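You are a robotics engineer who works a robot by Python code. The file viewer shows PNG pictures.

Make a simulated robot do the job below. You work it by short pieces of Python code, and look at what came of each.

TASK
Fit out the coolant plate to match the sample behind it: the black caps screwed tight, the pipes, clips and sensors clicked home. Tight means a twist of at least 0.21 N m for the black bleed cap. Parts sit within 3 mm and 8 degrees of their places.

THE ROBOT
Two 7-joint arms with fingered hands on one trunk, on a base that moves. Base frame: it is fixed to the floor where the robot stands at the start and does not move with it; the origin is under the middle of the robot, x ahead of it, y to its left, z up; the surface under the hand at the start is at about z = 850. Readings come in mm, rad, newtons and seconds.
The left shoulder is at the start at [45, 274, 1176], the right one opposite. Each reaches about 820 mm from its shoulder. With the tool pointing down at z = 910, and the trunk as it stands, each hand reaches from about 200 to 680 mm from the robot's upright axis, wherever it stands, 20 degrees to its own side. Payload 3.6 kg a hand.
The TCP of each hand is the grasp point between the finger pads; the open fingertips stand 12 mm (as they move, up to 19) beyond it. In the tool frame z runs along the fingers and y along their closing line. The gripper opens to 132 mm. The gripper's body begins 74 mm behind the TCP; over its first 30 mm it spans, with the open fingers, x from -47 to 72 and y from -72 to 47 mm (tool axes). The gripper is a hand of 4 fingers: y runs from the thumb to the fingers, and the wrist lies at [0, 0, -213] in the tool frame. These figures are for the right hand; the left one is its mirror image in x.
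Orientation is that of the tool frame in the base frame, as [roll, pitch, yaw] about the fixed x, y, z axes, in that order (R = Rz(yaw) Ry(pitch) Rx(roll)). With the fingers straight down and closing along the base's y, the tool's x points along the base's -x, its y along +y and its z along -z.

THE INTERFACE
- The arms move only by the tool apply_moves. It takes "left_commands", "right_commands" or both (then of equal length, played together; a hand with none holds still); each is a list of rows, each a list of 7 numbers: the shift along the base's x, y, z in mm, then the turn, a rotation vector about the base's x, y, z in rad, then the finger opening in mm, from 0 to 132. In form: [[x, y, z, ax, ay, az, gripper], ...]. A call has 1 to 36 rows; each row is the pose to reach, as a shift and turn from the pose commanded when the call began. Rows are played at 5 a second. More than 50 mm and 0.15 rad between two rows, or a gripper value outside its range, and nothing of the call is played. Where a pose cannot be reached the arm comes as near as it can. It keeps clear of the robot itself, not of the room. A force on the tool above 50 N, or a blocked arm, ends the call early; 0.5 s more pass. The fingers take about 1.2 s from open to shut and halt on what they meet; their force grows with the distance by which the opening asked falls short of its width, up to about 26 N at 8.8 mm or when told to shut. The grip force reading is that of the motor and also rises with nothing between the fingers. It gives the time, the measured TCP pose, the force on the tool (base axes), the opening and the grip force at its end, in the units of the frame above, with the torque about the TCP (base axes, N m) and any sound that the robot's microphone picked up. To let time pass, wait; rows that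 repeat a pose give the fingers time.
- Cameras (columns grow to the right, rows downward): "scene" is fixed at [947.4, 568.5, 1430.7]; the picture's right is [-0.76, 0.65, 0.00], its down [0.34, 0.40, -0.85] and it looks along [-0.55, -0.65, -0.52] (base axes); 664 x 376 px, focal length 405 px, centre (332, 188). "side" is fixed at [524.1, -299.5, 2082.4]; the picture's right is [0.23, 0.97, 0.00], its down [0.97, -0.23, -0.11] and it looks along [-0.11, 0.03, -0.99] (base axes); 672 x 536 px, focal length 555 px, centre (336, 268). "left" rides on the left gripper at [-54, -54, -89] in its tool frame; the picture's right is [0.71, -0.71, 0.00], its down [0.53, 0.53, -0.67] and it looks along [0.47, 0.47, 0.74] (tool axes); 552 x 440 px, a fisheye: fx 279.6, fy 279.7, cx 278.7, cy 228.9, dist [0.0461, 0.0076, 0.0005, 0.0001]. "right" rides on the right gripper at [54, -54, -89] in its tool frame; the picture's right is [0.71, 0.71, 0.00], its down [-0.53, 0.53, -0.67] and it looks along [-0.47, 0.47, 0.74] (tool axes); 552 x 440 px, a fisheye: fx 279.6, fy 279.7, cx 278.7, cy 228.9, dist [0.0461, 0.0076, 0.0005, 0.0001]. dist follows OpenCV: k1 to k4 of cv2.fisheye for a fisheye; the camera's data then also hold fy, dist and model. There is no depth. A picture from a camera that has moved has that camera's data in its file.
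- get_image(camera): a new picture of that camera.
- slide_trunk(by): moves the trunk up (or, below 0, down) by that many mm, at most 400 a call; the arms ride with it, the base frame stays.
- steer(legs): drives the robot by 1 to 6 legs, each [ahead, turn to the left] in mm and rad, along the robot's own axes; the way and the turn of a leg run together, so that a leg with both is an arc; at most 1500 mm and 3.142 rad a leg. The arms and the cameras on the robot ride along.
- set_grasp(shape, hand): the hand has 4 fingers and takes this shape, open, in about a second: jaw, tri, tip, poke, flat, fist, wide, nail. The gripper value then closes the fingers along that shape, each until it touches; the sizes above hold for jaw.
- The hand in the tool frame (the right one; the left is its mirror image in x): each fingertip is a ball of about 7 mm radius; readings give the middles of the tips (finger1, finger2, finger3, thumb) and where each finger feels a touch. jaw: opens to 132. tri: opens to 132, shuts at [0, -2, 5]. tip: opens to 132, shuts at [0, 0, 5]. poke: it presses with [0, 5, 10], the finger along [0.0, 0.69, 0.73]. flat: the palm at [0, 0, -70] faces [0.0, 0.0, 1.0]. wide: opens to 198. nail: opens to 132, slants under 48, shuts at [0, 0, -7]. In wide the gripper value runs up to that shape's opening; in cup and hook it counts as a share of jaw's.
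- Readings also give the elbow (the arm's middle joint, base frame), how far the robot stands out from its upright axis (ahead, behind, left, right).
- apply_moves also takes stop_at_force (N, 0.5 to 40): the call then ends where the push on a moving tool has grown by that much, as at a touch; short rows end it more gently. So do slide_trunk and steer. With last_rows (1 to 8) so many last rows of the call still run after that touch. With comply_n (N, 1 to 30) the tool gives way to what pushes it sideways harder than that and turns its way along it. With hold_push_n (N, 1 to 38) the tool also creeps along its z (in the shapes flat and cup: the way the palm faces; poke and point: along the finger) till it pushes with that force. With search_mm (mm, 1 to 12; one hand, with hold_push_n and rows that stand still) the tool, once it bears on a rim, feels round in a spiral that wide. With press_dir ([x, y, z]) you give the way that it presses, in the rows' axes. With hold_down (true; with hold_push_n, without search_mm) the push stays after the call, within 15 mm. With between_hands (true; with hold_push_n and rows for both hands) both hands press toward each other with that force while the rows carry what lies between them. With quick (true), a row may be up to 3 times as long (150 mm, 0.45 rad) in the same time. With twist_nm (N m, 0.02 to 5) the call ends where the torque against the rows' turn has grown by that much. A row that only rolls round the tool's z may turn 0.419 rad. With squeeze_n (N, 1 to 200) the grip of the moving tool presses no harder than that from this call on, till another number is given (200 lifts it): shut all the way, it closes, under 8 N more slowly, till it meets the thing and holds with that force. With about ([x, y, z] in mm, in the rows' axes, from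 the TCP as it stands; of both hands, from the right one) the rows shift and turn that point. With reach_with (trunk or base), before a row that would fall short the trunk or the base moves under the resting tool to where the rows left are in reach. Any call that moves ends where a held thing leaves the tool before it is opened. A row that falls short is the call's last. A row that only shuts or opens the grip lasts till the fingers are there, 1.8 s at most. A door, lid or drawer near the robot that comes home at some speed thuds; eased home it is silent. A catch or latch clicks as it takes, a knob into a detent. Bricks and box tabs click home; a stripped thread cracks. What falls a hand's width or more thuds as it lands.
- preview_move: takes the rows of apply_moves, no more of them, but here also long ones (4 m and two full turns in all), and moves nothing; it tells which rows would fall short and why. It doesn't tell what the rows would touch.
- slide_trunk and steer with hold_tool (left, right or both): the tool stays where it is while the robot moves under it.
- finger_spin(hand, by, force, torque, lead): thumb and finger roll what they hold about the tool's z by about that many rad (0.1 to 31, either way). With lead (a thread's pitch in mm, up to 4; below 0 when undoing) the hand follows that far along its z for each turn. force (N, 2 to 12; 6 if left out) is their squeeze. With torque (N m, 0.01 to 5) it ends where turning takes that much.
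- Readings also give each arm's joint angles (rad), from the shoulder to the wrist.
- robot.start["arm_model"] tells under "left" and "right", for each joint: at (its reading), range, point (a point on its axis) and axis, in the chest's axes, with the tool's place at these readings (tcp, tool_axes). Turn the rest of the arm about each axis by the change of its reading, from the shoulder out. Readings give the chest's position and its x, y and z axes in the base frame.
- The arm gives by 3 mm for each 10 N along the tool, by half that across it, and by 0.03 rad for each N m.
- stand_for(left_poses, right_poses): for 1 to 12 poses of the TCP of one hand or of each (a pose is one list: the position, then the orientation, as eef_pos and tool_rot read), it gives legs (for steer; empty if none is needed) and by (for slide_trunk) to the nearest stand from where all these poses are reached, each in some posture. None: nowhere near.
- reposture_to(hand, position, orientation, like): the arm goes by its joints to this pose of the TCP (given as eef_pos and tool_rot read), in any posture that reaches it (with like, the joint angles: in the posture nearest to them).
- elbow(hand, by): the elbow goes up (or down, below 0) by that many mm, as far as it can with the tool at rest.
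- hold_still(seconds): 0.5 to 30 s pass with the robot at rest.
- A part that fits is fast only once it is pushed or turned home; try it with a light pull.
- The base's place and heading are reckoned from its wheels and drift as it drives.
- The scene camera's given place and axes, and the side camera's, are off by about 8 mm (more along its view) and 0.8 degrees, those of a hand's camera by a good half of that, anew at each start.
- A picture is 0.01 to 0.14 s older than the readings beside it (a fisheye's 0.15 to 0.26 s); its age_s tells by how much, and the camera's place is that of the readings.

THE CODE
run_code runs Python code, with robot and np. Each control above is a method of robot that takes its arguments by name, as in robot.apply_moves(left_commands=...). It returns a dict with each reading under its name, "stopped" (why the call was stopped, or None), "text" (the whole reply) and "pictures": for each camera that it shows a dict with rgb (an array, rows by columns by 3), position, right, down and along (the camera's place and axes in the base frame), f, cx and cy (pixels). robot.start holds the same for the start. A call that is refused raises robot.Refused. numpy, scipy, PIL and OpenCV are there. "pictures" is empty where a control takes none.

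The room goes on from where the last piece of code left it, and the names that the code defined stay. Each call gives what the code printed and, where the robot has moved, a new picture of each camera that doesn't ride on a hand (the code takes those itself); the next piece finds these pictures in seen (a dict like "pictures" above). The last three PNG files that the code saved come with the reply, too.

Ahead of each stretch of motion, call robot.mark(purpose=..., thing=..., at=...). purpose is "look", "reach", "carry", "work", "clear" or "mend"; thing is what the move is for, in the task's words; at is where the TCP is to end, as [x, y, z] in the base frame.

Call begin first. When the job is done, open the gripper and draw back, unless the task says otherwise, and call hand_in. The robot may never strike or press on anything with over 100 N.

Request:
begin()

```text
The code runs in /workdir/runs/start0.
t: 0.0
left_eef_pos: [417.2, -49.6, 1198.8]
left_tool_rot: [3.141, 0.001, 3.141]
left_contact_force: [-0.8, -0.3, 0.3]
left_moment: [-0.01, 0.02, -0.01]
left_width: 131.8
left_finger_force: 0.0
left_shape: jaw
left_fingertips: [[-72.8, 0.4, 5.0], [0.6, 72.1, 4.9], [72.8, 1.0, 4.9], [0.8, -73.1, 5.1]]
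left_joint angles: [2.046, 0.297, -1.066, 1.07, -1.264, 1.911, -0.258]
left_elbow: [318.5, 203.3, 1309.1]
right_eef_pos: [332.7, -351.5, 1093.9]
right_tool_rot: [-3.14, 0.0, -3.14]
right_contact_force: [-0.5, -0.1, -0.5]
right_moment: [-0.01, 0.02, 0.01]
right_width: 131.9
right_finger_force: 0.1
right_shape: jaw
right_fingertips: [[71.7, -0.3, 4.6], [0.0, 72.1, 4.9], [-72.1, -1.0, 4.3], [-0.7, -73.1, 5.0]]
right_joint angles: [1.072, 1.515, -0.496, 2.175, 1.951, -1.894, -0.562]
right_elbow: [164.6, -564.8, 1203.3]
trunk travel left (down, up): [-425.0, 251.0]
robot x, y, heading: [-1.5, 0.0, -0.004]
stands out: [497.0, 250.0, 346.0, 632.0]
chest position: [6.5, 0.1, 1148.5]
chest axes: [[0.9996, 0.0001, -0.0294], [-0.0001, 1.0, 0.0001], [0.0294, -0.0001, 0.9996]]
at 0 s; pictures: scene, side
```

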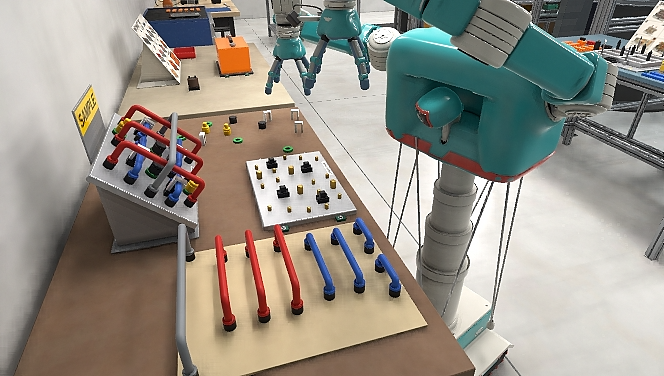

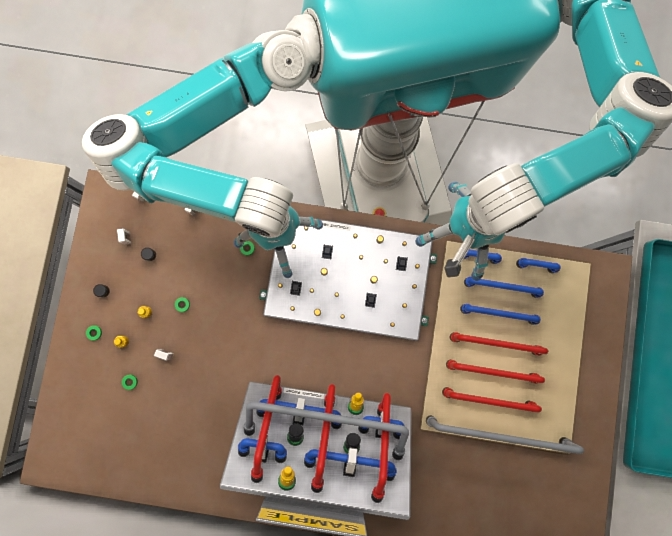

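```python
import numpy as np, cv2, os
from PIL import Image
print(robot.start.keys())
print(robot.start['text'])
print(robot.start['arm_model'])
P0={}
for c in ['scene','side','left','right']:
    r=robot.get_image(camera=c)
    p=r['pictures'][c]
    P0[c]=p
    print(c,{k:v for k,v in p.items() if k!='rgb'}, p['rgb'].shape)
def save(img,name,scale=1,box=None):
    if box is not None:
        x0,y0,x1,y1=box
        img=img[y0:y1,x0:x1]
    if scale!=1:
        img=cv2.resize(img,None,fx=scale,fy=scale,interpolation=cv2.INTER_CUBIC)
    Image.fromarray(img).save(name)
save(P0['left']['rgb'],'l.png',2)
save(P0['right']['rgb'],'r.png',2)
save(P0['side']['rgb'],'s.png',5,(210,365,430,536))
print(os.getcwd())
```

```text
dict_keys(['stopped', 'text', 't', 'left_eef_pos', 'left_tool_rot', 'left_contact_force', 'left_moment', 'left_width', 'left_finger_force', 'left_shape', 'left_fingertips', 'left_joint angles', 'left_elbow', 'right_eef_pos', 'right_tool_rot', 'right_contact_force', 'right_moment', 'right_width', 'right_finger_force', 'right_shape', 'right_fingertips', 'right_joint angles', 'right_elbow', 'trunk travel left (down, up)', 'robot x, y, heading', 'stands out', 'chest position', 'chest axes', 'pictures', 'arm_model'])
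t: 0.0
left_eef_pos: [417.2, -49.6, 1198.8]
left_tool_rot: [3.141, 0.001, 3.141]
left_contact_force: [-0.8, -0.3, 0.3]
left_moment: [-0.01, 0.02, -0.01]
left_width: 131.8
left_finger_force: 0.0
left_shape: jaw
left_fingertips: [[-72.8, 0.4, 5.0], [0.6, 72.1, 4.9], [72.8, 1.0, 4.9], [0.8, -73.1, 5.1]]
left_joint angles: [2.046, 0.297, -1.066, 1.07, -1.264, 1.911, -0.258]
left_elbow: [318.5, 203.3, 1309.1]
right_eef_pos: [332.7, -351.5, 1093.9]
right_tool_rot: [-3.14, 0.0, -3.14]
right_contact_force: [-0.5, -0.1, -0.5]
right_moment: [-0.01, 0.02, 0.01]
right_width: 131.9
right_finger_force: 0.1
right_shape: jaw
right_fingertips: [[71.7, -0.3, 4.6], [0.0, 72.1, 4.9], [-72.1, -1.0, 4.3], [-0.7, -73.1, 5.0]]
right_joint angles: [1.072, 1.515, -0.496, 2.175, 1.951, -1.894, -0.562]
right_elbow: [164.6, -564.8, 1203.3]
trunk travel left (down, up): [-425.0, 251.0]
robot x, y, heading: [-1.5, 0.0, -0.004]
stands out: [497.0, 250.0, 346.0, 632.0]
chest position: [6.5, 0.1, 1148.5]
chest axes: [[0.9996, 0.0001, -0.0294], [-0.0001, 1.0, 0.0001], [0.0294, -0.0001, 0.9996]]
{'left': {'at': [2.04587, 0.29723, -1.06727, 1.06989, -1.26344, 1.91166, -0.25883], 'range': [[-1.15192, 2.96706], [-0.40143, 2.56563], [-2.56563, 2.56563], [0.03491, 2.51327], [-2.86234, 2.86234], [-2.00713, 2.00713], [-3.00197, 3.00197]], 'point': [[19.0, 214.6, 1.5], [36.9, 274.0, 29.5], [120.1, 261.1, 70.4], [307.7, 202.9, 170.2], [354.9, 128.9, 210.7], [400.1, -49.5, 277.6], [401.8, -49.5, 222.6]], 'axis': [[0.0002, -0.9554, -0.2955], [-0.4582, -0.2627, 0.8491], [-0.8889, 0.1378, -0.437], [0.4002, -0.2307, -0.8869], [-0.2312, 0.9111, -0.3414], [0.9663, 0.2559, 0.0283], [-0.0294, 0.0002, 0.9996]], 'slides': [False, False, False, False, False, False, False], 'tcp': [406.4, -49.5, 64.8], 'tool_axes': [[-0.9996, 0.0001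, -0.0294], [0.0001, 1.0, -0.0002], [0.0294, -0.0002, -0.9996]]}, 'right': {'at': [1.07216, 1.51547, -0.49585, 2.17451, 1.9518, -1.89421, -0.5613], 'range': [[-1.15192, 2.96706], [-0.40143, 2.56563], [-2.56563, 2.56563], [0.03491, 2.51327], [-2.86234, 2.86234], [-2.00713, 2.00713], [-3.00197, 3.00197]], 'point': [[19.0, -214.5, 1.5], [36.7, -279.4, 11.5], [65.2, -367.9, 22.6], [155.6, -564.8, 62.7], [222.0, -508.2, 104.2], [319.0, -351.0, 169.4], [320.6, -351.0, 114.4]], 'axis': [[-0.0002, -0.9553, 0.2956], [-0.4776, -0.2596, -0.8394], [0.3054, -0.9448, 0.1185], [-0.4974, -0.0522, 0.8659], [0.4951, 0.8025, 0.3328], [0.8462, -0.5323, 0.0246], [0.0294, 0.0005, -0.9996]], 'slides': [False, False, False, False, False, False, False], 'tcp': [325.2, -350.9, -43.4], 'tool_axes': [[-0.9996, 0.0, -0.0294], [0.0, 1.0, 0.0005], [0.0294, 0.0005, -0.9996]]}}
scene {'position': array([ 947.4,  568.5, 1430.7]), 'right': array([-0.7621,  0.6474,  0.    ]), 'down': array([ 0.337 ,  0.3967, -0.8538]), 'along': array([-0.5528, -0.6507, -0.5205]), 'f': 405.4, 'cx': 332.0, 'cy': 188.0, 'age_s': 0.09} (376, 664, 3)
side {'position': array([ 524.1, -299.5, 2082.4]), 'right': array([0.2293, 0.9733, 0.    ]), 'down': array([ 0.9672, -0.2279, -0.1125]), 'along': array([-0.1095,  0.0258, -0.9937]), 'f': 555.3, 'cx': 336.0, 'cy': 268.0, 'age_s': 0.085} (536, 672, 3)
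left {'position': array([ 469.1, -102.7, 1288.1]), 'right': array([-7.069e-01, -7.073e-01, -7.000e-04]), 'down': array([-0.5265,  0.5258,  0.6681]), 'along': array([-0.4722,  0.4726, -0.7441]), 'f': 279.6, 'cx': 278.7, 'cy': 228.9, 'fy': 279.7, 'dist': array([0.0461, 0.0076, 0.0005, 0.0001]), 'model': 'fisheye', 'age_s': 0.161} (440, 552, 3)
right {'position': array([ 279.6, -404.2, 1182.3]), 'right': array([-0.7066,  0.7076, -0.    ]), 'down': array([0.5265, 0.5258, 0.6681]), 'along': array([ 0.4728,  0.4721, -0.7441]), 'f': 279.6, 'cx': 278.7, 'cy': 228.9, 'fy': 279.7, 'dist': array([0.0461, 0.0076, 0.0005, 0.0001]), 'model': 'fisheye', 'age_s': 0.185} (440, 552, 3)
/workdir/runs/start0
at 0 s; pictures: l.png, r.png, s.png
```

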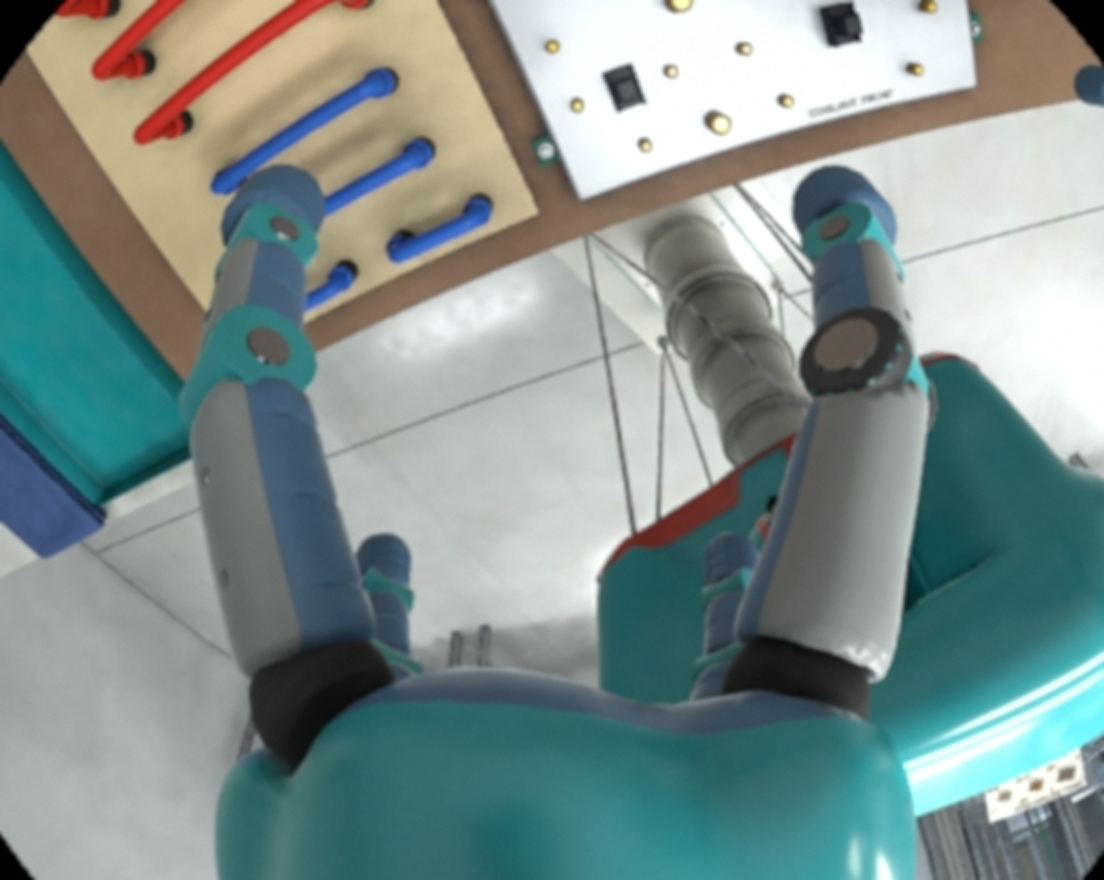

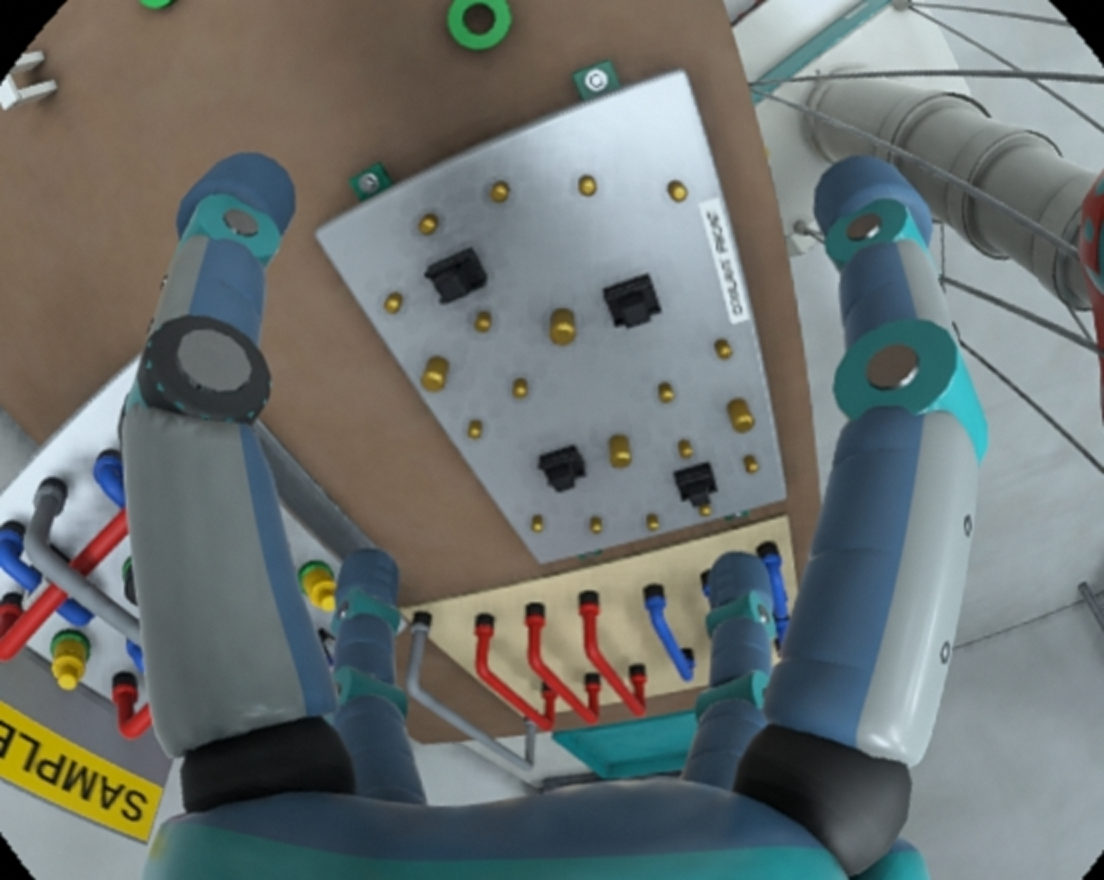

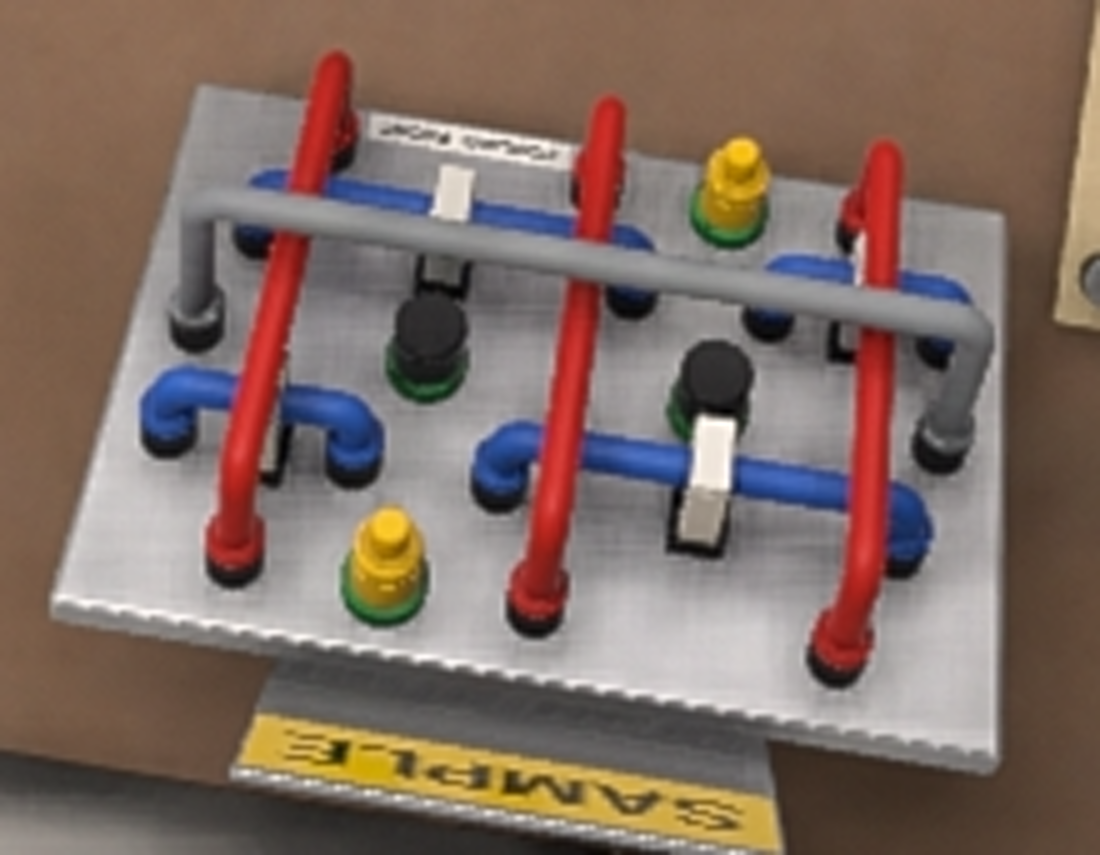

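```python
save(P0['side']['rgb'],'a.png',5,(250,205,450,355))
save(P0['side']['rgb'],'b.png',4,(60,170,280,410))
save(P0['scene']['rgb'],'c.png',5,(70,85,330,260))
```

```text
at 0 s; pictures: a.png, b.png, c.png
```

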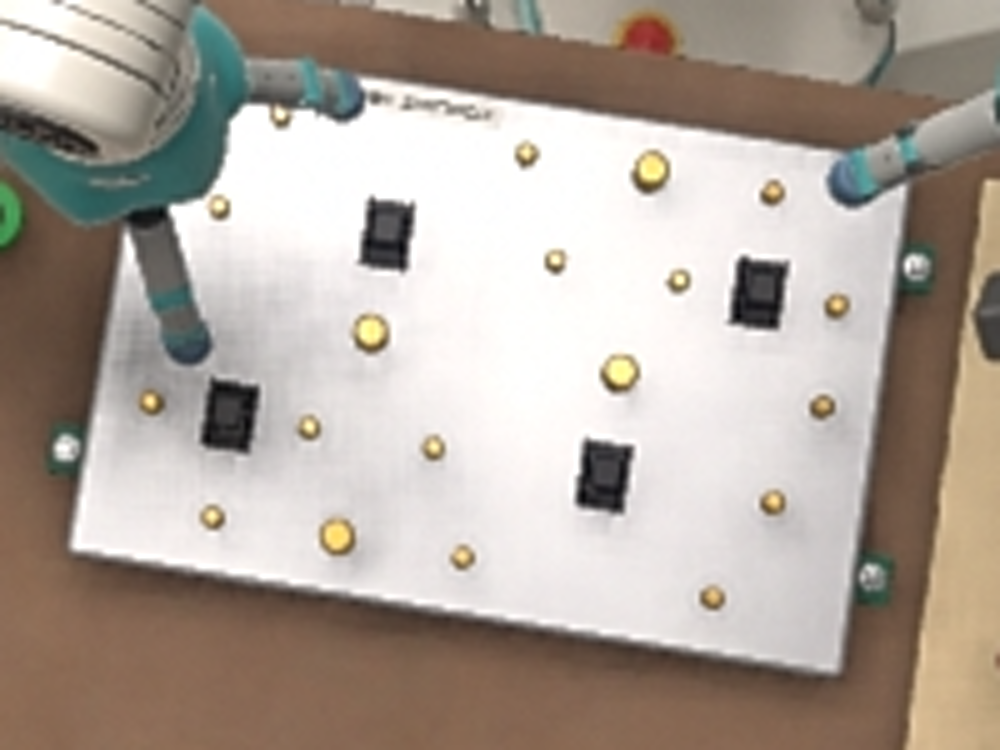

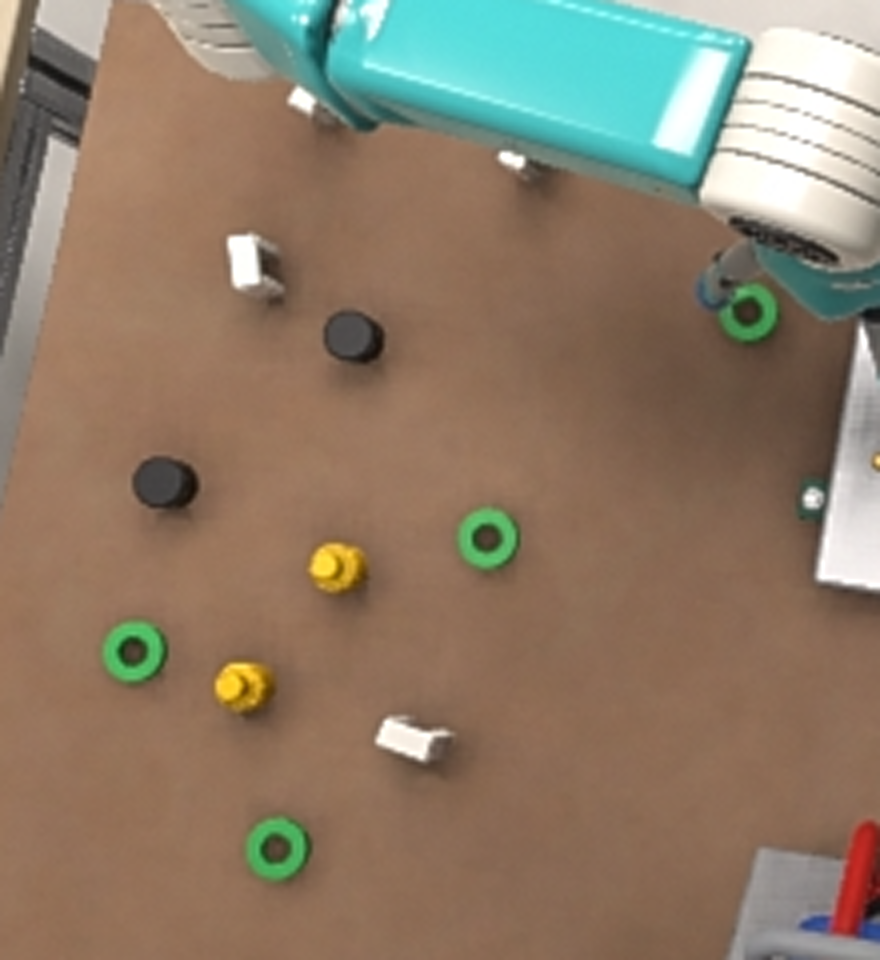

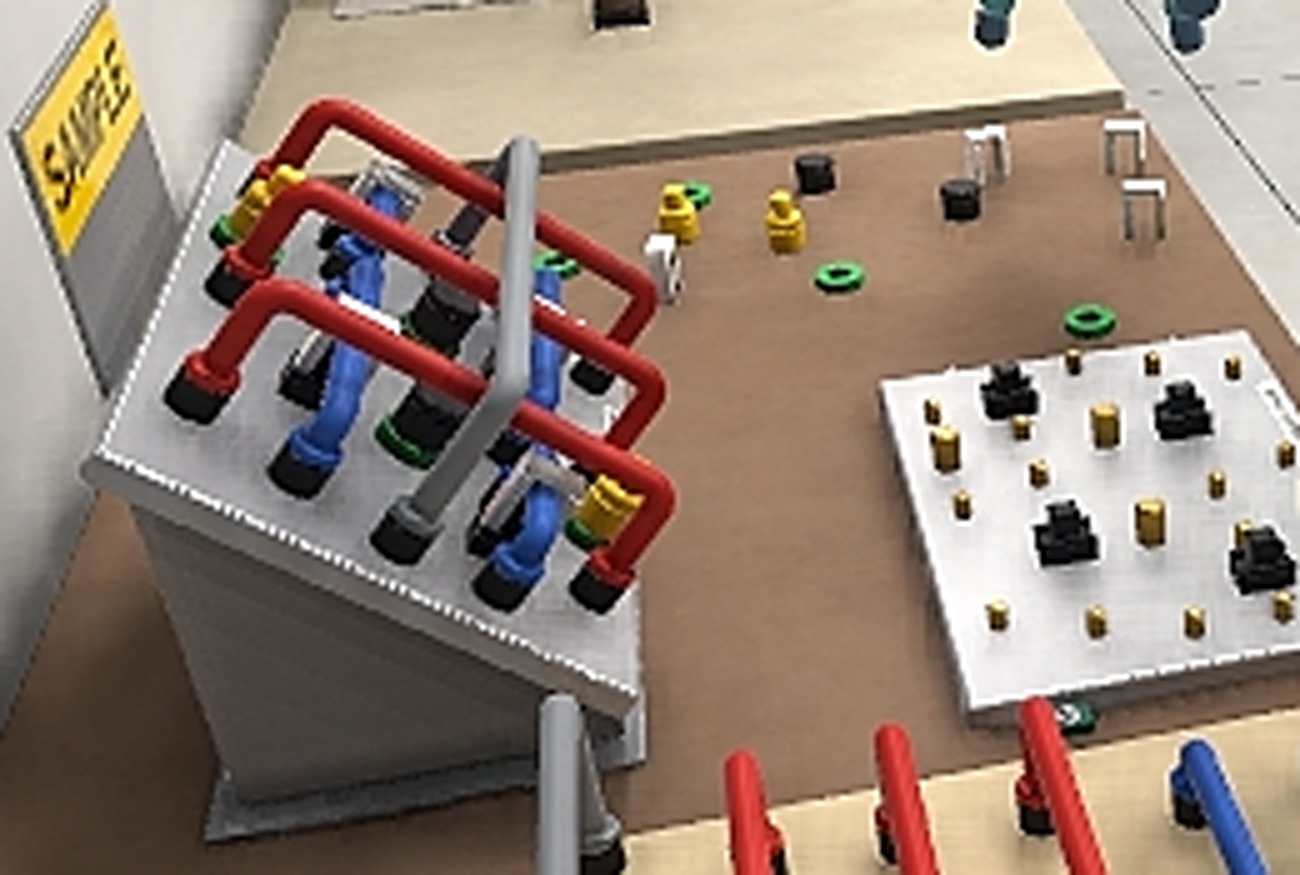

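```python
save(P0['side']['rgb'],'a.png',4,(410,225,610,470))
save(P0['scene']['rgb'],'b.png',4,(160,130,440,376))
save(P0['right']['rgb'],'c.png',4,(140,0,420,300))
```

```text
at 0 s; pictures: a.png, b.png, c.png
```

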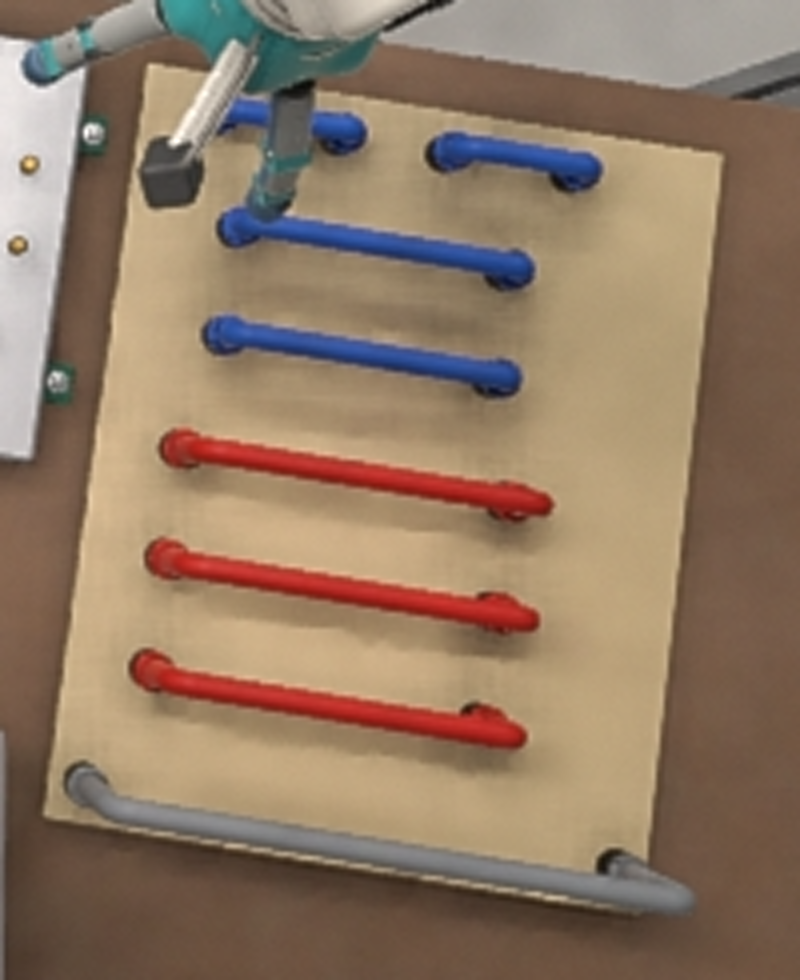

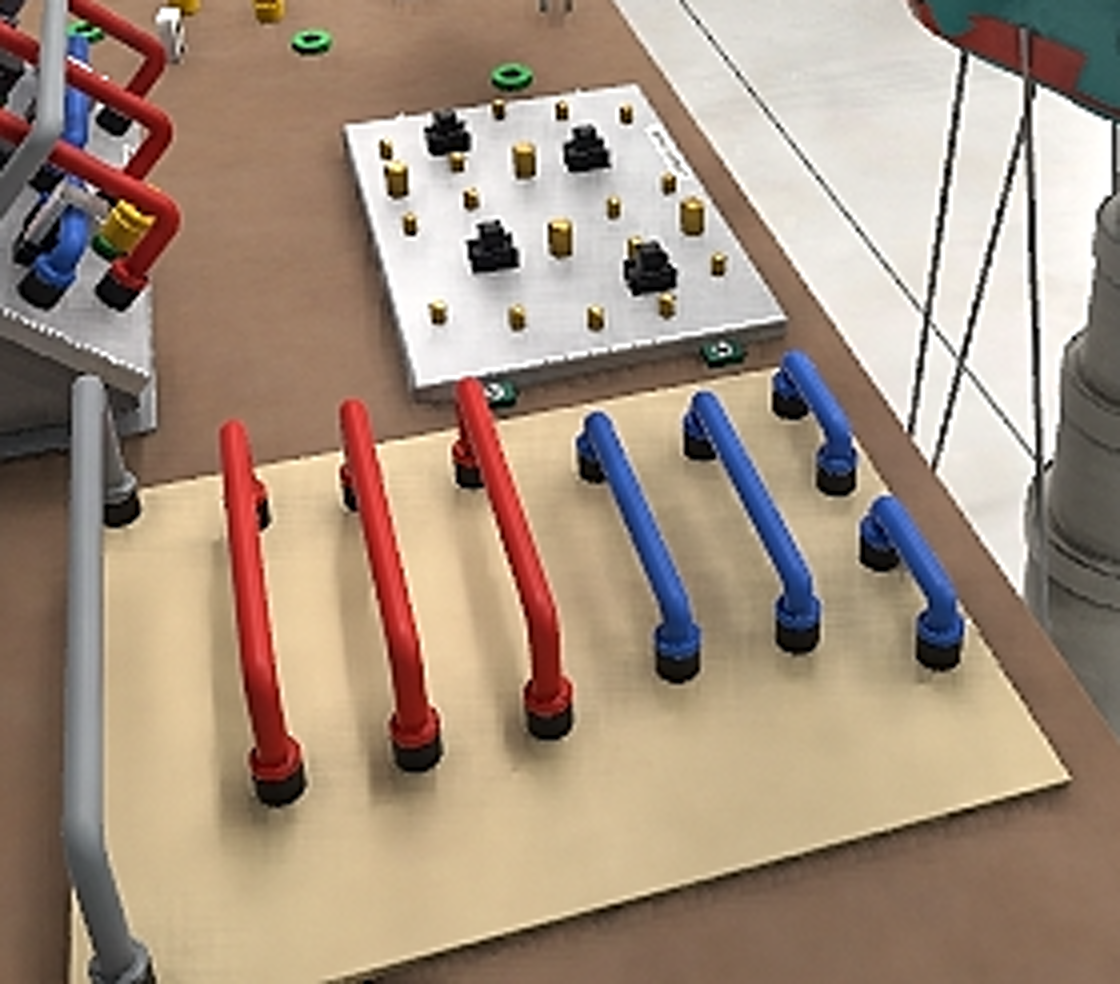

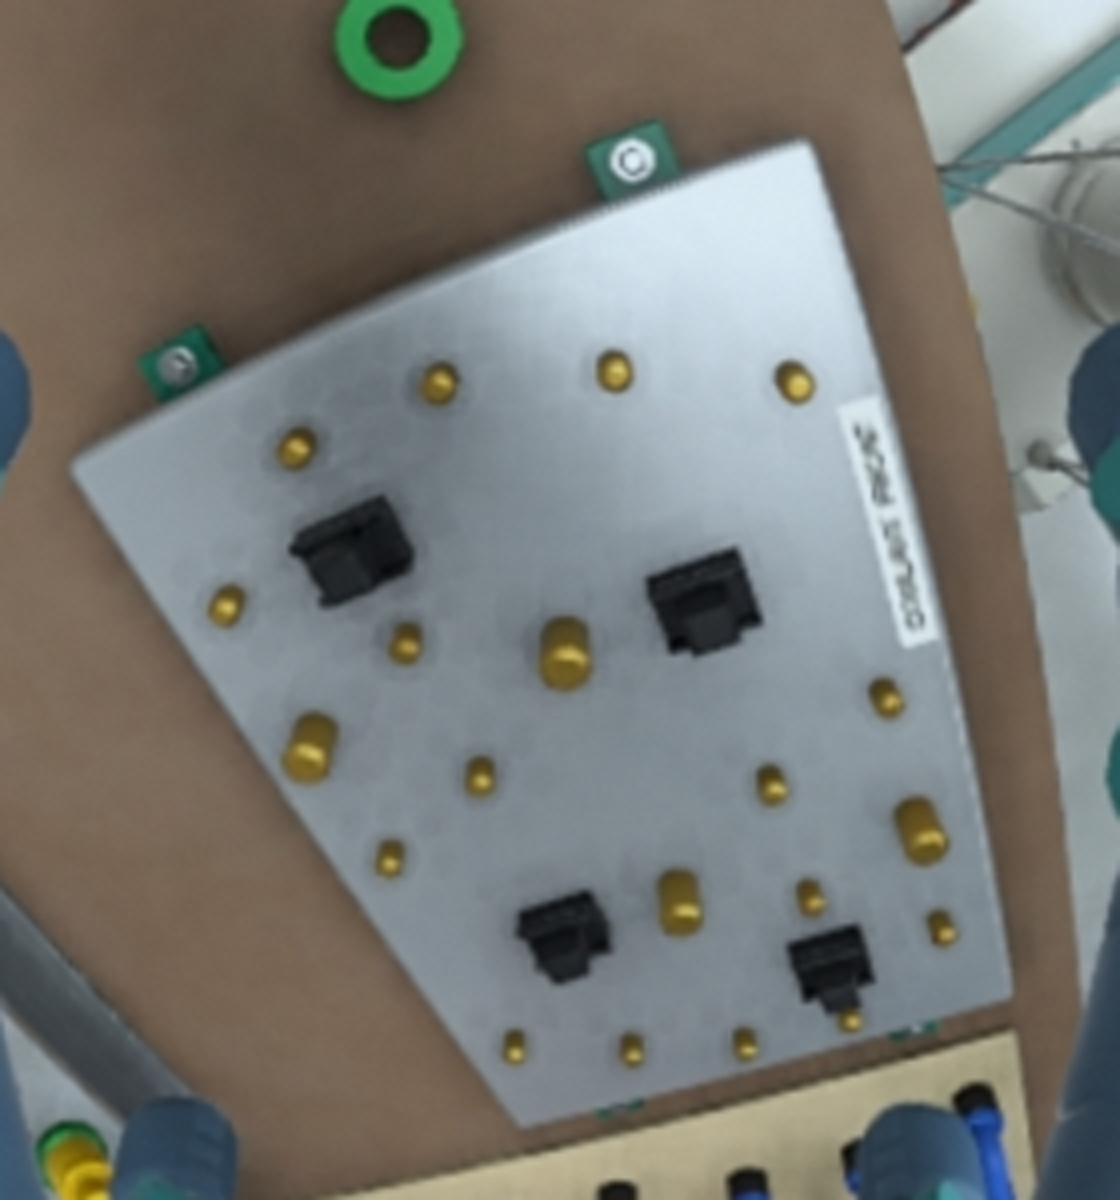

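```python
lib = r'''
import numpy as np, cv2, pickle
from PIL import Image, ImageDraw
from scipy.spatial.transform import Rotation as Ro
from scipy.optimize import least_squares
from scipy import ndimage as ndi
def save(img,name,scale=1,box=None):
    if box is not None:
        x0,y0,x1,y1=box
        img=img[y0:y1,x0:x1]
    if scale!=1:
        img=cv2.resize(img,None,fx=scale,fy=scale,interpolation=cv2.INTER_CUBIC)
    Image.fromarray(img).save(name)
def camR(p):
    R=np.array([p['right'],p['down'],p['along']],float).T
    u,s,vt=np.linalg.svd(R); return u@vt
CAL={c:np.zeros(6) for c in ['scene','side','left','right']}
def campose(p,cal=None):
    if cal is None: cal=CAL[p['cam']]
    if 'R0' not in p: p['R0']=camR(p)
    R=p['R0']
    return np.array(p['position'],float)+R@cal[:3], R@Ro.from_rotvec(cal[3:6]).as_matrix()
def projc(p,Xc):
    Xc=np.asarray(Xc,float)
    if p.get('model')=='fisheye':
        r=np.hypot(Xc[...,0],Xc[...,1])+1e-12
        th=np.arctan2(r,Xc[...,2]); k=p['dist']; t2=th*th
        td=th*(1+t2*(k[0]+t2*(k[1]+t2*(k[2]+t2*k[3]))))
        return np.stack([p['f']*td*Xc[...,0]/r+p['cx'],p['fy']*td*Xc[...,1]/r+p['cy']],-1)-0.5
    return np.stack([p['f']*Xc[...,0]/Xc[...,2]+p['cx'],p['f']*Xc[...,1]/Xc[...,2]+p['cy']],-1)-0.5
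def proj(p,X,cal=None):
    c,R=campose(p,cal)
    return projc(p,(np.asarray(X,float)-c)@R)
def rayc(p,uv):
    uv=np.asarray(uv,float)+0.5
    if p.get('model')=='fisheye':
        a=(uv[...,0]-p['cx'])/p['f']; b=(uv[...,1]-p['cy'])/p['fy']
        td=np.hypot(a,b)+1e-12; th=td.copy(); k=p['dist']
        for i in range(12):
            t2=th*th; th=td/(1+t2*(k[0]+t2*(k[1]+t2*(k[2]+t2*k[3]))))
        return np.stack([np.sin(th)*a/td,np.sin(th)*b/td,np.cos(th)],-1)
    d=np.stack([(uv[...,0]-p['cx'])/p['f'],(uv[...,1]-p['cy'])/p['f'],np.ones(uv.shape[:-1])],-1)
    return d/np.linalg.norm(d,axis=-1,keepdims=True)
def ray(p,uv,cal=None):
    c,R=campose(p,cal); return c,rayc(p,uv)@R.T
def onz(p,uv,z,cal=None):
    c,d=ray(p,uv,cal); t=(z-c[2])/d[...,2]
    return c+d*t[...,None]
def tri(obs):
    A=np.zeros((3,3));b=np.zeros(3)
    for p,uv in obs:
        c,d=ray(p,uv); M=np.eye(3)-np.outer(d,d); A+=M;b+=M@c
    return np.linalg.solve(A,b)
def unz(pt,scale,box):
    return (np.array(pt,float)+0.5)/scale-0.5+np.array(box[:2])
def show(p,name,box=None,scale=2,pts=(),lines=(),gain=1.0,gamma=1.0,ret=False):
    img=p['rgb']
    if box is None: box=(0,0,img.shape[1],img.shape[0])
    x0,y0,x1,y1=[int(round(v)) for v in box]
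    x0=max(x0,0);y0=max(y0,0)
    im=cv2.resize(img[y0:y1,x0:x1],None,fx=scale,fy=scale,interpolation=cv2.INTER_CUBIC)
    if gain!=1 or gamma!=1: im=np.clip(255*(im/255.)**gamma*gain,0,255).astype(np.uint8)
    im=np.ascontiguousarray(im)
    f=lambda uv:(np.asarray(uv,float)-[x0,y0]+0.5)*scale-0.5
    for L in lines:
        col=(255,0,255)
        if isinstance(L,tuple): L,col=L
        q=np.round(f(L)*16).astype(np.int32)
        cv2.polylines(im,[q.reshape(-1,1,2)],False,col,1,cv2.LINE_AA,4)
    for P in pts:
        lab=None
        if len(P)==2 and isinstance(P[1],str): P,lab=P
        q=f(P)
        if not np.all(np.isfinite(q)) or np.abs(q).max()>1e4: continue
        cv2.drawMarker(im,tuple(int(round(v)) for v in q),(255,0,0),cv2.MARKER_CROSS,7,1)
        if lab: cv2.putText(im,lab,(int(q[0])+6,int(q[1])-6),cv2.FONT_HERSHEY_SIMPLEX,0.45,(0,0,255),1,cv2.LINE_AA)
    if ret: return im
    Image.fromarray(im).save(name)
def rpy2R(r): return Ro.from_euler('xyz',r).as_matrix()
'''
open('lib.py','w').write(lib); exec(lib)
for c in P0: P0[c]['cam']=c
side_pts={'r1n':(281,114),'bl1a':(219,206),'r2n':(526,154),'bl1b':(555,261),'r3n':(772,191),'bs1a':(679,280),'bs1b':(836,304),'gb':(822,406),'bs2a':(151,401),'bs2b':(309,427),'bl2a':(433,447),'bl2b':(772,502),'r1f':(212,517),'r2f':(462,556),'r3f':(712,597),'S1':(651,171),'K1':(371,332),'K2':(620,372),'S2':(337,536),'C1':(387,233),'C2':(760,292),'C3':(230,415),'C4':(604,476)}
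right_pts={'r1n':(795,382),'bl1a':(615,371),'ga':(439,382),'r2n':(886,697),'bl1b':(771,784),'r3n':(942,928),'bs1a':(811,897),'gb':(745,1043),'bs2a':(296,447),'bs2b':(405,642),'bl2a':(480,776),'bl2b':(631,1050),'r1f':(226,605),'r2f':(389,858),'r3f':(515,1046),'S1':(921,830),'K1':(565,653),'K2':(680,902),'S2':(310,748)}
scene_pts={'r1n':(626,114),'bl1a':(561,110),'ga':(499,109),'r2n':(668,184),'bl1b':(614,207),'r3n':(718,264),'bs1b':(666,305),'gb':(596,318),'bs2b':(457,161),'bl2a':(471,198),'bl2b':(517,317),'r1f':(386,148),'r2f':(409,223),'r3f':(437,311),'S1':(692,215),'K1':(524,159),'K2':(560,237),'S2':(397,179)}
left_pts={'r1n':(915,69),'bl1a':(928,6),'r2n':(786,101),'bl1b':(743,48),'r3n':(645,145),'bs1a':(671,71),'bs1b':(577,105),'gb':(552,46),'S1':(718,123)}
O={'side':{k:unz(v,5,(250,205)) for k,v in side_pts.items()},'right':{k:unz(v,4,(140,0)) for k,v in right_pts.items()},'scene':{k:unz(v,4,(160,130)) for k,v in scene_pts.items()},'left':{k:unz(v,2,(0,0)) for k,v in left_pts.items()}}
for k in list(side_pts)+['ga']:
    obs=[(P0[c],O[c][k]) for c in O if k in O[c]]
    if len(obs)>1:
        X=tri(obs); print(k,X.round(1),[ (p['cam'],(proj(p,X)-uv).round(1).tolist()) for p,uv in obs])
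```

```text
r1n [ 284.9 -300.5  866.8] [('side', [4.6, -2.3]), ('right', [2.1, -4.1]), ('scene', [-3.7, 0.7]), ('left', [2.7, 0.2])]
bl1a [ 319.2 -336.8  867.4] [('side', [4.4, -2.3]), ('right', [2.8, -4.2]), ('scene', [-3.8, 0.7]), ('left', [3.2, -0.2])]
r2n [ 327.8 -198.5  868. ] [('side', [4.7, -2.3]), ('right', [1.8, -3.6]), ('scene', [-3.8, 0.2]), ('left', [2.3, -0.5])]
bl1b [ 377.4 -197.3  868.7] [('side', [4.7, -2.3]), ('right', [2.2, -3.2]), ('scene', [-4.1, 0.2]), ('left', [3.2, -0.7])]
r3n [369.9 -96.8 869.7] [('side', [4.8, -1.9]), ('right', [1.6, -3.0]), ('scene', [-4.0, -0.2]), ('left', [2.2, -0.5])]
bs1a [ 400.9 -149.6  873.2] [('side', [3.7, -1.0]), ('right', [-0.3, -1.5]), ('left', [3.4, -3.6])]
bs1b [422.2 -83.  864.4] [('side', [3.5, -2.8]), ('scene', [-3.3, 0.9]), ('left', [3.8, -0.7])]
gb [466.6 -99.5 869.6] [('side', [4.3, -2.2]), ('right', [1.9, -2.4]), ('scene', [-4.1, -0.4]), ('left', [2.3, -1.6])]
bs2a [ 399.7 -390.5  881.1] [('side', [1.7, -0.9]), ('right', [-3.5, -1.5])]
bs2b [ 422.7 -322.5  871.2] [('side', [3.2, -2.7]), ('right', [2.4, -4.1]), ('scene', [-4.2, -0.7])]
bl2a [ 443.9 -271.7  871.3] [('side', [3.2, -2.5]), ('right', [1.9, -3.9]), ('scene', [-4.1, -0.8])]
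bl2b [ 501.8 -133.5  870.4] [('side', [3.3, -2.2]), ('right', [1.5, -3.2]), ('scene', [-4.2, -1.1])]
r1f [ 451.  -372.3  871.6] [('side', [3.3, -2.8]), ('right', [1.9, -4.3]), ('scene', [-4.1, -0.9])]
r2f [ 493.2 -271.   871.2] [('side', [3.0, -2.4]), ('right', [1.5, -3.5]), ('scene', [-3.9, -1.0])]
r3f [ 535.3 -169.7  870.6] [('side', [2.9, -2.4]), ('right', [1.0, -2.8]), ('scene', [-3.8, -1.0])]
S1 [ 348.8 -147.5  874.3] [('side', [4.6, -2.3]), ('right', [1.8, -3.0]), ('scene', [-3.9, 0.1]), ('left', [2.4, -0.7])]
K1 [ 389.1 -286.3  875.6] [('side', [3.4, -2.5]), ('right', [2.3, -4.3]), ('scene', [-4.1, -0.6])]
K2 [ 431.4 -184.7  875.2] [('side', [3.3, -2.4]), ('right', [1.7, -3.5]), ('scene', [-4.1, -0.8])]
S2 [ 472.1 -321.4  875.8] [('side', [3.2, -2.6]), ('right', [1.9, -4.1]), ('scene', [-4.1, -1.0])]
ga [ 353.2 -363.8  872.4] [('right', [7.4, -1.4]), ('scene', [-2.7, -0.3])]
at 0 s; pictures: none, as the robot has not moved
```

```python
lib2=r'''
def goldc(p,uv,rad,dbg=False):
    img=p['rgb'].astype(float); uv=np.array(uv,float)
    H,W=img.shape[:2]
    for it in range(3):
        R=int(np.ceil(rad*1.5+2)); x0,y0=int(round(uv[0])),int(round(uv[1]))
        if x0-R<0 or y0-R<0 or x0+R>=W or y0+R>=H: return None
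        w=img[y0-R:y0+R+1,x0-R:x0+R+1]
        yy,xx=np.mgrid[y0-R:y0+R+1,x0-R:x0+R+1]
        d=np.hypot(xx-uv[0],yy-uv[1])
        g=(w[...,0]*0.6+w[...,1]*0.4-w[...,2])/(w.sum(-1)/3+25)
        bg=np.median(g[d>rad*1.2]); fg=np.percentile(g[d<rad*0.9],70)
        if fg-bg<0.1: return None
        k=4
        gu=cv2.resize(g,None,fx=k,fy=k,interpolation=cv2.INTER_CUBIC)
        m=gu>bg+0.4*(fg-bg)
        m=ndi.binary_fill_holes(m)
        lab,n=ndi.label(m)
        if n==0: return None
        Y,X=np.mgrid[0:gu.shape[0],0:gu.shape[1]]
        X=(X+0.5)/k-0.5+x0-R; Y=(Y+0.5)/k-0.5+y0-R
        near=np.hypot(X-uv[0],Y-uv[1])<rad*0.8
        cnt=np.bincount(lab[near],minlength=n+1); cnt[0]=0
        m=lab==cnt.argmax()
        hull=cv2.convexHull(np.argwhere(m)[:,::-1].astype(np.int32))
        mm=np.zeros(m.shape,np.uint8); cv2.fillConvexPoly(mm,hull,1); m=mm>0
        uv=np.array([X[m].mean(),Y[m].mean()])
    return uv,m.sum()/k/k
'''
open('lib.py','a').write(lib2); exec(lib2)
O['scene']['bs1b']=unz((666,305),4,(160,130))
O['right']['bs2a']=unz((296,447),4,(140,0))
OB=[]
for c in O:
    for k,uv in O[c].items():
        if k[0]=='C': continue
        big=k[0] in 'SK'
        X=onz(P0[c],uv,872); dist=np.linalg.norm(X-P0[c]['position'])
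        rad=(11 if big else 7)*P0[c]['f']/dist
        if c=='side': rad*=0.8
        r=goldc(P0[c],uv,rad)
        if r is None: print(c,k,'none'); continue
        if c=='side' and k=='r1n': continue
        if c=='scene' and k in('bs2b','bs1b'): continue
        OB.append((P0[c],k,r[0]))
        #print(c,k,(r[0]-uv).round(1),r[1])
names=sorted(set(k for _,k,_ in OB))
cams=['scene','side','left','right']
def unpack(x):
    cal={c:x[6*i:6*i+6] for i,c in enumerate(cams)}
    zs,zb=x[24:26]
    pts={k:np.array([x[26+2*i],x[27+2*i],zb if k[0] in 'SK' else zs]) for i,k in enumerate(names)}
    return cal,pts
SIG={'scene':[6,6,9,.009,.009,.009],'side':[6,6,9,.009,.009,.009],'left':[3,3,4,.005,.005,.005],'right':[3,3,4,.005,.005,.005]}
def res(x):
    cal,pts=unpack(x); r=[]
    for p,k,uv in OB: r+=list((proj(p,pts[k],cal[p['cam']])-uv)/0.25)
    for c in cams: r+=list(cal[c]/SIG[c])
    return np.array(r)
x0=np.r_[np.zeros(24),870,875,np.concatenate([onz(*[(p,uv) for p,kk,uv in OB if kk==k][0],870)[:2] for k in names])]
s=least_squares(res,x0,loss='soft_l1',x_scale='jac')
cal,pts=unpack(s.x)
for c in cams: print(c,cal[c][:3].round(1),np.degrees(cal[c][3:]).round(2)); CAL[c]=cal[c]
print('rms',np.sqrt(np.mean(res(s.x)[:-24]**2))*0.25)
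cov=np.linalg.inv(s.jac.T@s.jac); print(np.sqrt(np.diag(cov))[24:30])
u=pts['r3f']-pts['r1f']+pts['r3n']-pts['r1n']; u/=np.linalg.norm(u); v=np.array([u[1],-u[0],0]); print(u,v,np.degrees(np.arctan2(v[1],v[0])))
c0=(pts['r2n']+pts['r2f'])/2; print(c0)
for k in names: print(k,pts[k].round(1),round((pts[k]-c0)@v,1),round((pts[k]-c0)@u,1))
```

```text
scene ga none
left bl1a none
scene [ 0.2 -1.7  3.9] [-0.01 -0.76  0.  ]
side [ 0.9  0.2 -1.2] [ 0.05  0.5  -0.01]
left [-1.   0.4 -7.3] [ 0.07 -0.08  0.14]
right [ 1.  -2.2  2.2] [-0.29 -0.07 -0.21]
rms 0.07375307950190058
[4.25230281 4.22624458 2.74344457 2.7225824  2.69416591 2.63836776]
[0.3818742  0.92421431 0.        ] [ 0.92421431 -0.3818742   0.        ] -22.44982304690315
[ 415.8166828  -233.01256719  872.3978152 ]
K1 [ 395.  -283.8  877.2] 0.2 -54.9
K2 [ 436.8 -182.2  877.2] 0.0 54.9
S1 [ 353.3 -147.7  877.2] -90.3 55.0
S2 [ 478.  -318.4  877.2] 90.1 -55.2
bl1a [ 324.7 -335.9  872.4] -44.9 -129.9
bl1b [ 381.9 -197.1  872.4] -45.1 20.2
bl2a [ 450.  -268.8  872.4] 45.2 -20.0
bl2b [ 507.1 -130.   872.4] 45.1 130.0
bs1a [ 402.9 -146.4  872.4] -45.0 75.2
bs1b [429.7 -81.5 872.4] -45.0 145.3
bs2a [ 402.2 -384.4  872.4] 45.3 -145.1
bs2b [ 428.9 -319.6  872.4] 45.1 -75.0
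ga [ 360.9 -367.2  872.4] 0.5 -145.0
gb [471.3 -98.7 872.4] -0.0 145.3
r1f [ 457.2 -369.2  872.4] 90.2 -110.1
r1n [ 290.6 -299.9  872.4] -90.2 -109.7
r2f [ 499.1 -267.6  872.4] 90.1 -0.1
r2n [ 332.6 -198.5  872.4] -90.1 0.1
r3f [ 541.2 -165.7  872.4] 90.2 110.1
r3n [374.6 -96.7 872.4] -90.1 110.3
at 0 s; pictures: none, as the robot has not moved
```

```python
PL=dict(c=np.array([415.8,-233.0]),yaw=np.radians(-22.45),z=866.)
def PW(v,u,h=0.):
    c,s=np.cos(PL['yaw']),np.sin(PL['yaw'])
    return np.array([PL['c'][0]+v*c-u*s,PL['c'][1]+v*s+u*c,PL['z']+h])
def WP(X):
    c,s=np.cos(PL['yaw']),np.sin(PL['yaw']); d=np.asarray(X)[:2]-PL['c']
    return np.array([d[0]*c+d[1]*s,-d[0]*s+d[1]*c,X[2]-PL['z']])
# plate corners
cr={'nr':[(P0['right'],unz((808,139),4,(140,0))),(P0['scene'],unz((637,85),4,(160,130))),(P0['left'],unz((976,86),2,(0,0)))],
'fr':[(P0['right'],unz((70,467),4,(140,0))),(P0['scene'],unz((343,126),4,(160,130))),(P0['side'],unz((70,548),5,(250,205)))],
'fl':[(P0['right'],unz((524,1129),4,(140,0))),(P0['scene'],unz((414,388),4,(160,130))),(P0['side'],unz((840,673),5,(250,205)))],
'nl':[(P0['right'],unz((1013,997),4,(140,0))),(P0['scene'],unz((786,319),4,(160,130))),(P0['left'],unz((582,199),2,(0,0)))]}
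for k in cr: X=tri(cr[k]); print(k,X.round(1),WP(X).round(1))
sm={'ring1':((749,313),(1089,320)),'ring2':((488,538),(839,275)),'ring3':((135,652),(690,193)),'ring4':((278,849),(553,264)),
'cap1top':((349,336),(961,187)),'cap2top':((159,483),(815,162)),'sen1top':((325,566),(781,195)),'sen2top':((231,685),(673,190)),
'clip1top':((408,738),(660,240)),'clip2top':((245,264),(985,133))}
for k,(a,b) in sm.items():
    obs=[(P0['side'],unz(a,4,(60,170))),(P0['scene'],unz(b,5,(70,85)))]
    X=tri(obs); print(k,X.round(1),WP(X).round(1),[(proj(p,X)-uv).round(1).tolist() for p,uv in obs])
save(P0['scene']['rgb'],'a.png',10,(190,100,320,160))
save(P0['right']['rgb'],'b.png',8,(0,0,130,70))
save(P0['right']['rgb'],'c.png',5,(0,200,220,400))
```

```text
nr [ 244.3 -346.6  864.2] [-115.1 -170.5   -1.8]
fr [ 455.8 -433.6  865.5] [ 113.6 -170.1   -0.5]
fl [ 586.3 -118.3  865. ] [113.7 171.1  -1. ]
nl [374.7 -32.5 865.1] [-114.6  169.6   -0.9]
ring1 [ 302.2 -438.2  857. ] [ -26.6 -233.    -9. ] [[0.1, -0.2], [-0.2, 0.0]]
ring2 [ 392.  -604.4  857.7] [ 119.8 -352.3   -8.3] [[0.0, -0.2], [-0.1, 0.0]]
ring3 [ 407.8 -802.9  859.1] [ 210.2 -529.8   -6.9] [[0.2, -0.7], [-0.4, 0.0]]
ring4 [ 531.5 -748.8  857.3] [ 303.9 -432.5   -8.7] [[-0.1, 0.2], [0.2, -0.0]]
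cap1top [ 266.8 -652.1  872.8] [  22.3 -444.2    6.8] [[0.2, -0.6], [-0.4, 0.0]]
cap2top [ 322.1 -768.5  871.4] [ 117.9 -530.7    5.4] [[0.2, -0.6], [-0.4, 0.0]]
sen1top [ 389.7 -683.7  890. ] [ 148.  -426.5   24. ] [[0.1, -0.4], [-0.2, 0.0]]
sen2top [ 440.7 -745.2  888.3] [ 218.6 -463.8   22.3] [[0.0, -0.0], [-0.0, 0.0]]
clip1top [ 489.6 -657.6  893.4] [ 230.3 -364.2   27.4] [[0.0, -0.2], [-0.1, 0.0]]
clip2top [ 218.6 -694.3  889.7] [  -6.1 -501.6   23.7] [[0.2, -0.6], [-0.4, 0.1]]
at 0 s; pictures: a.png, b.png, c.png
```

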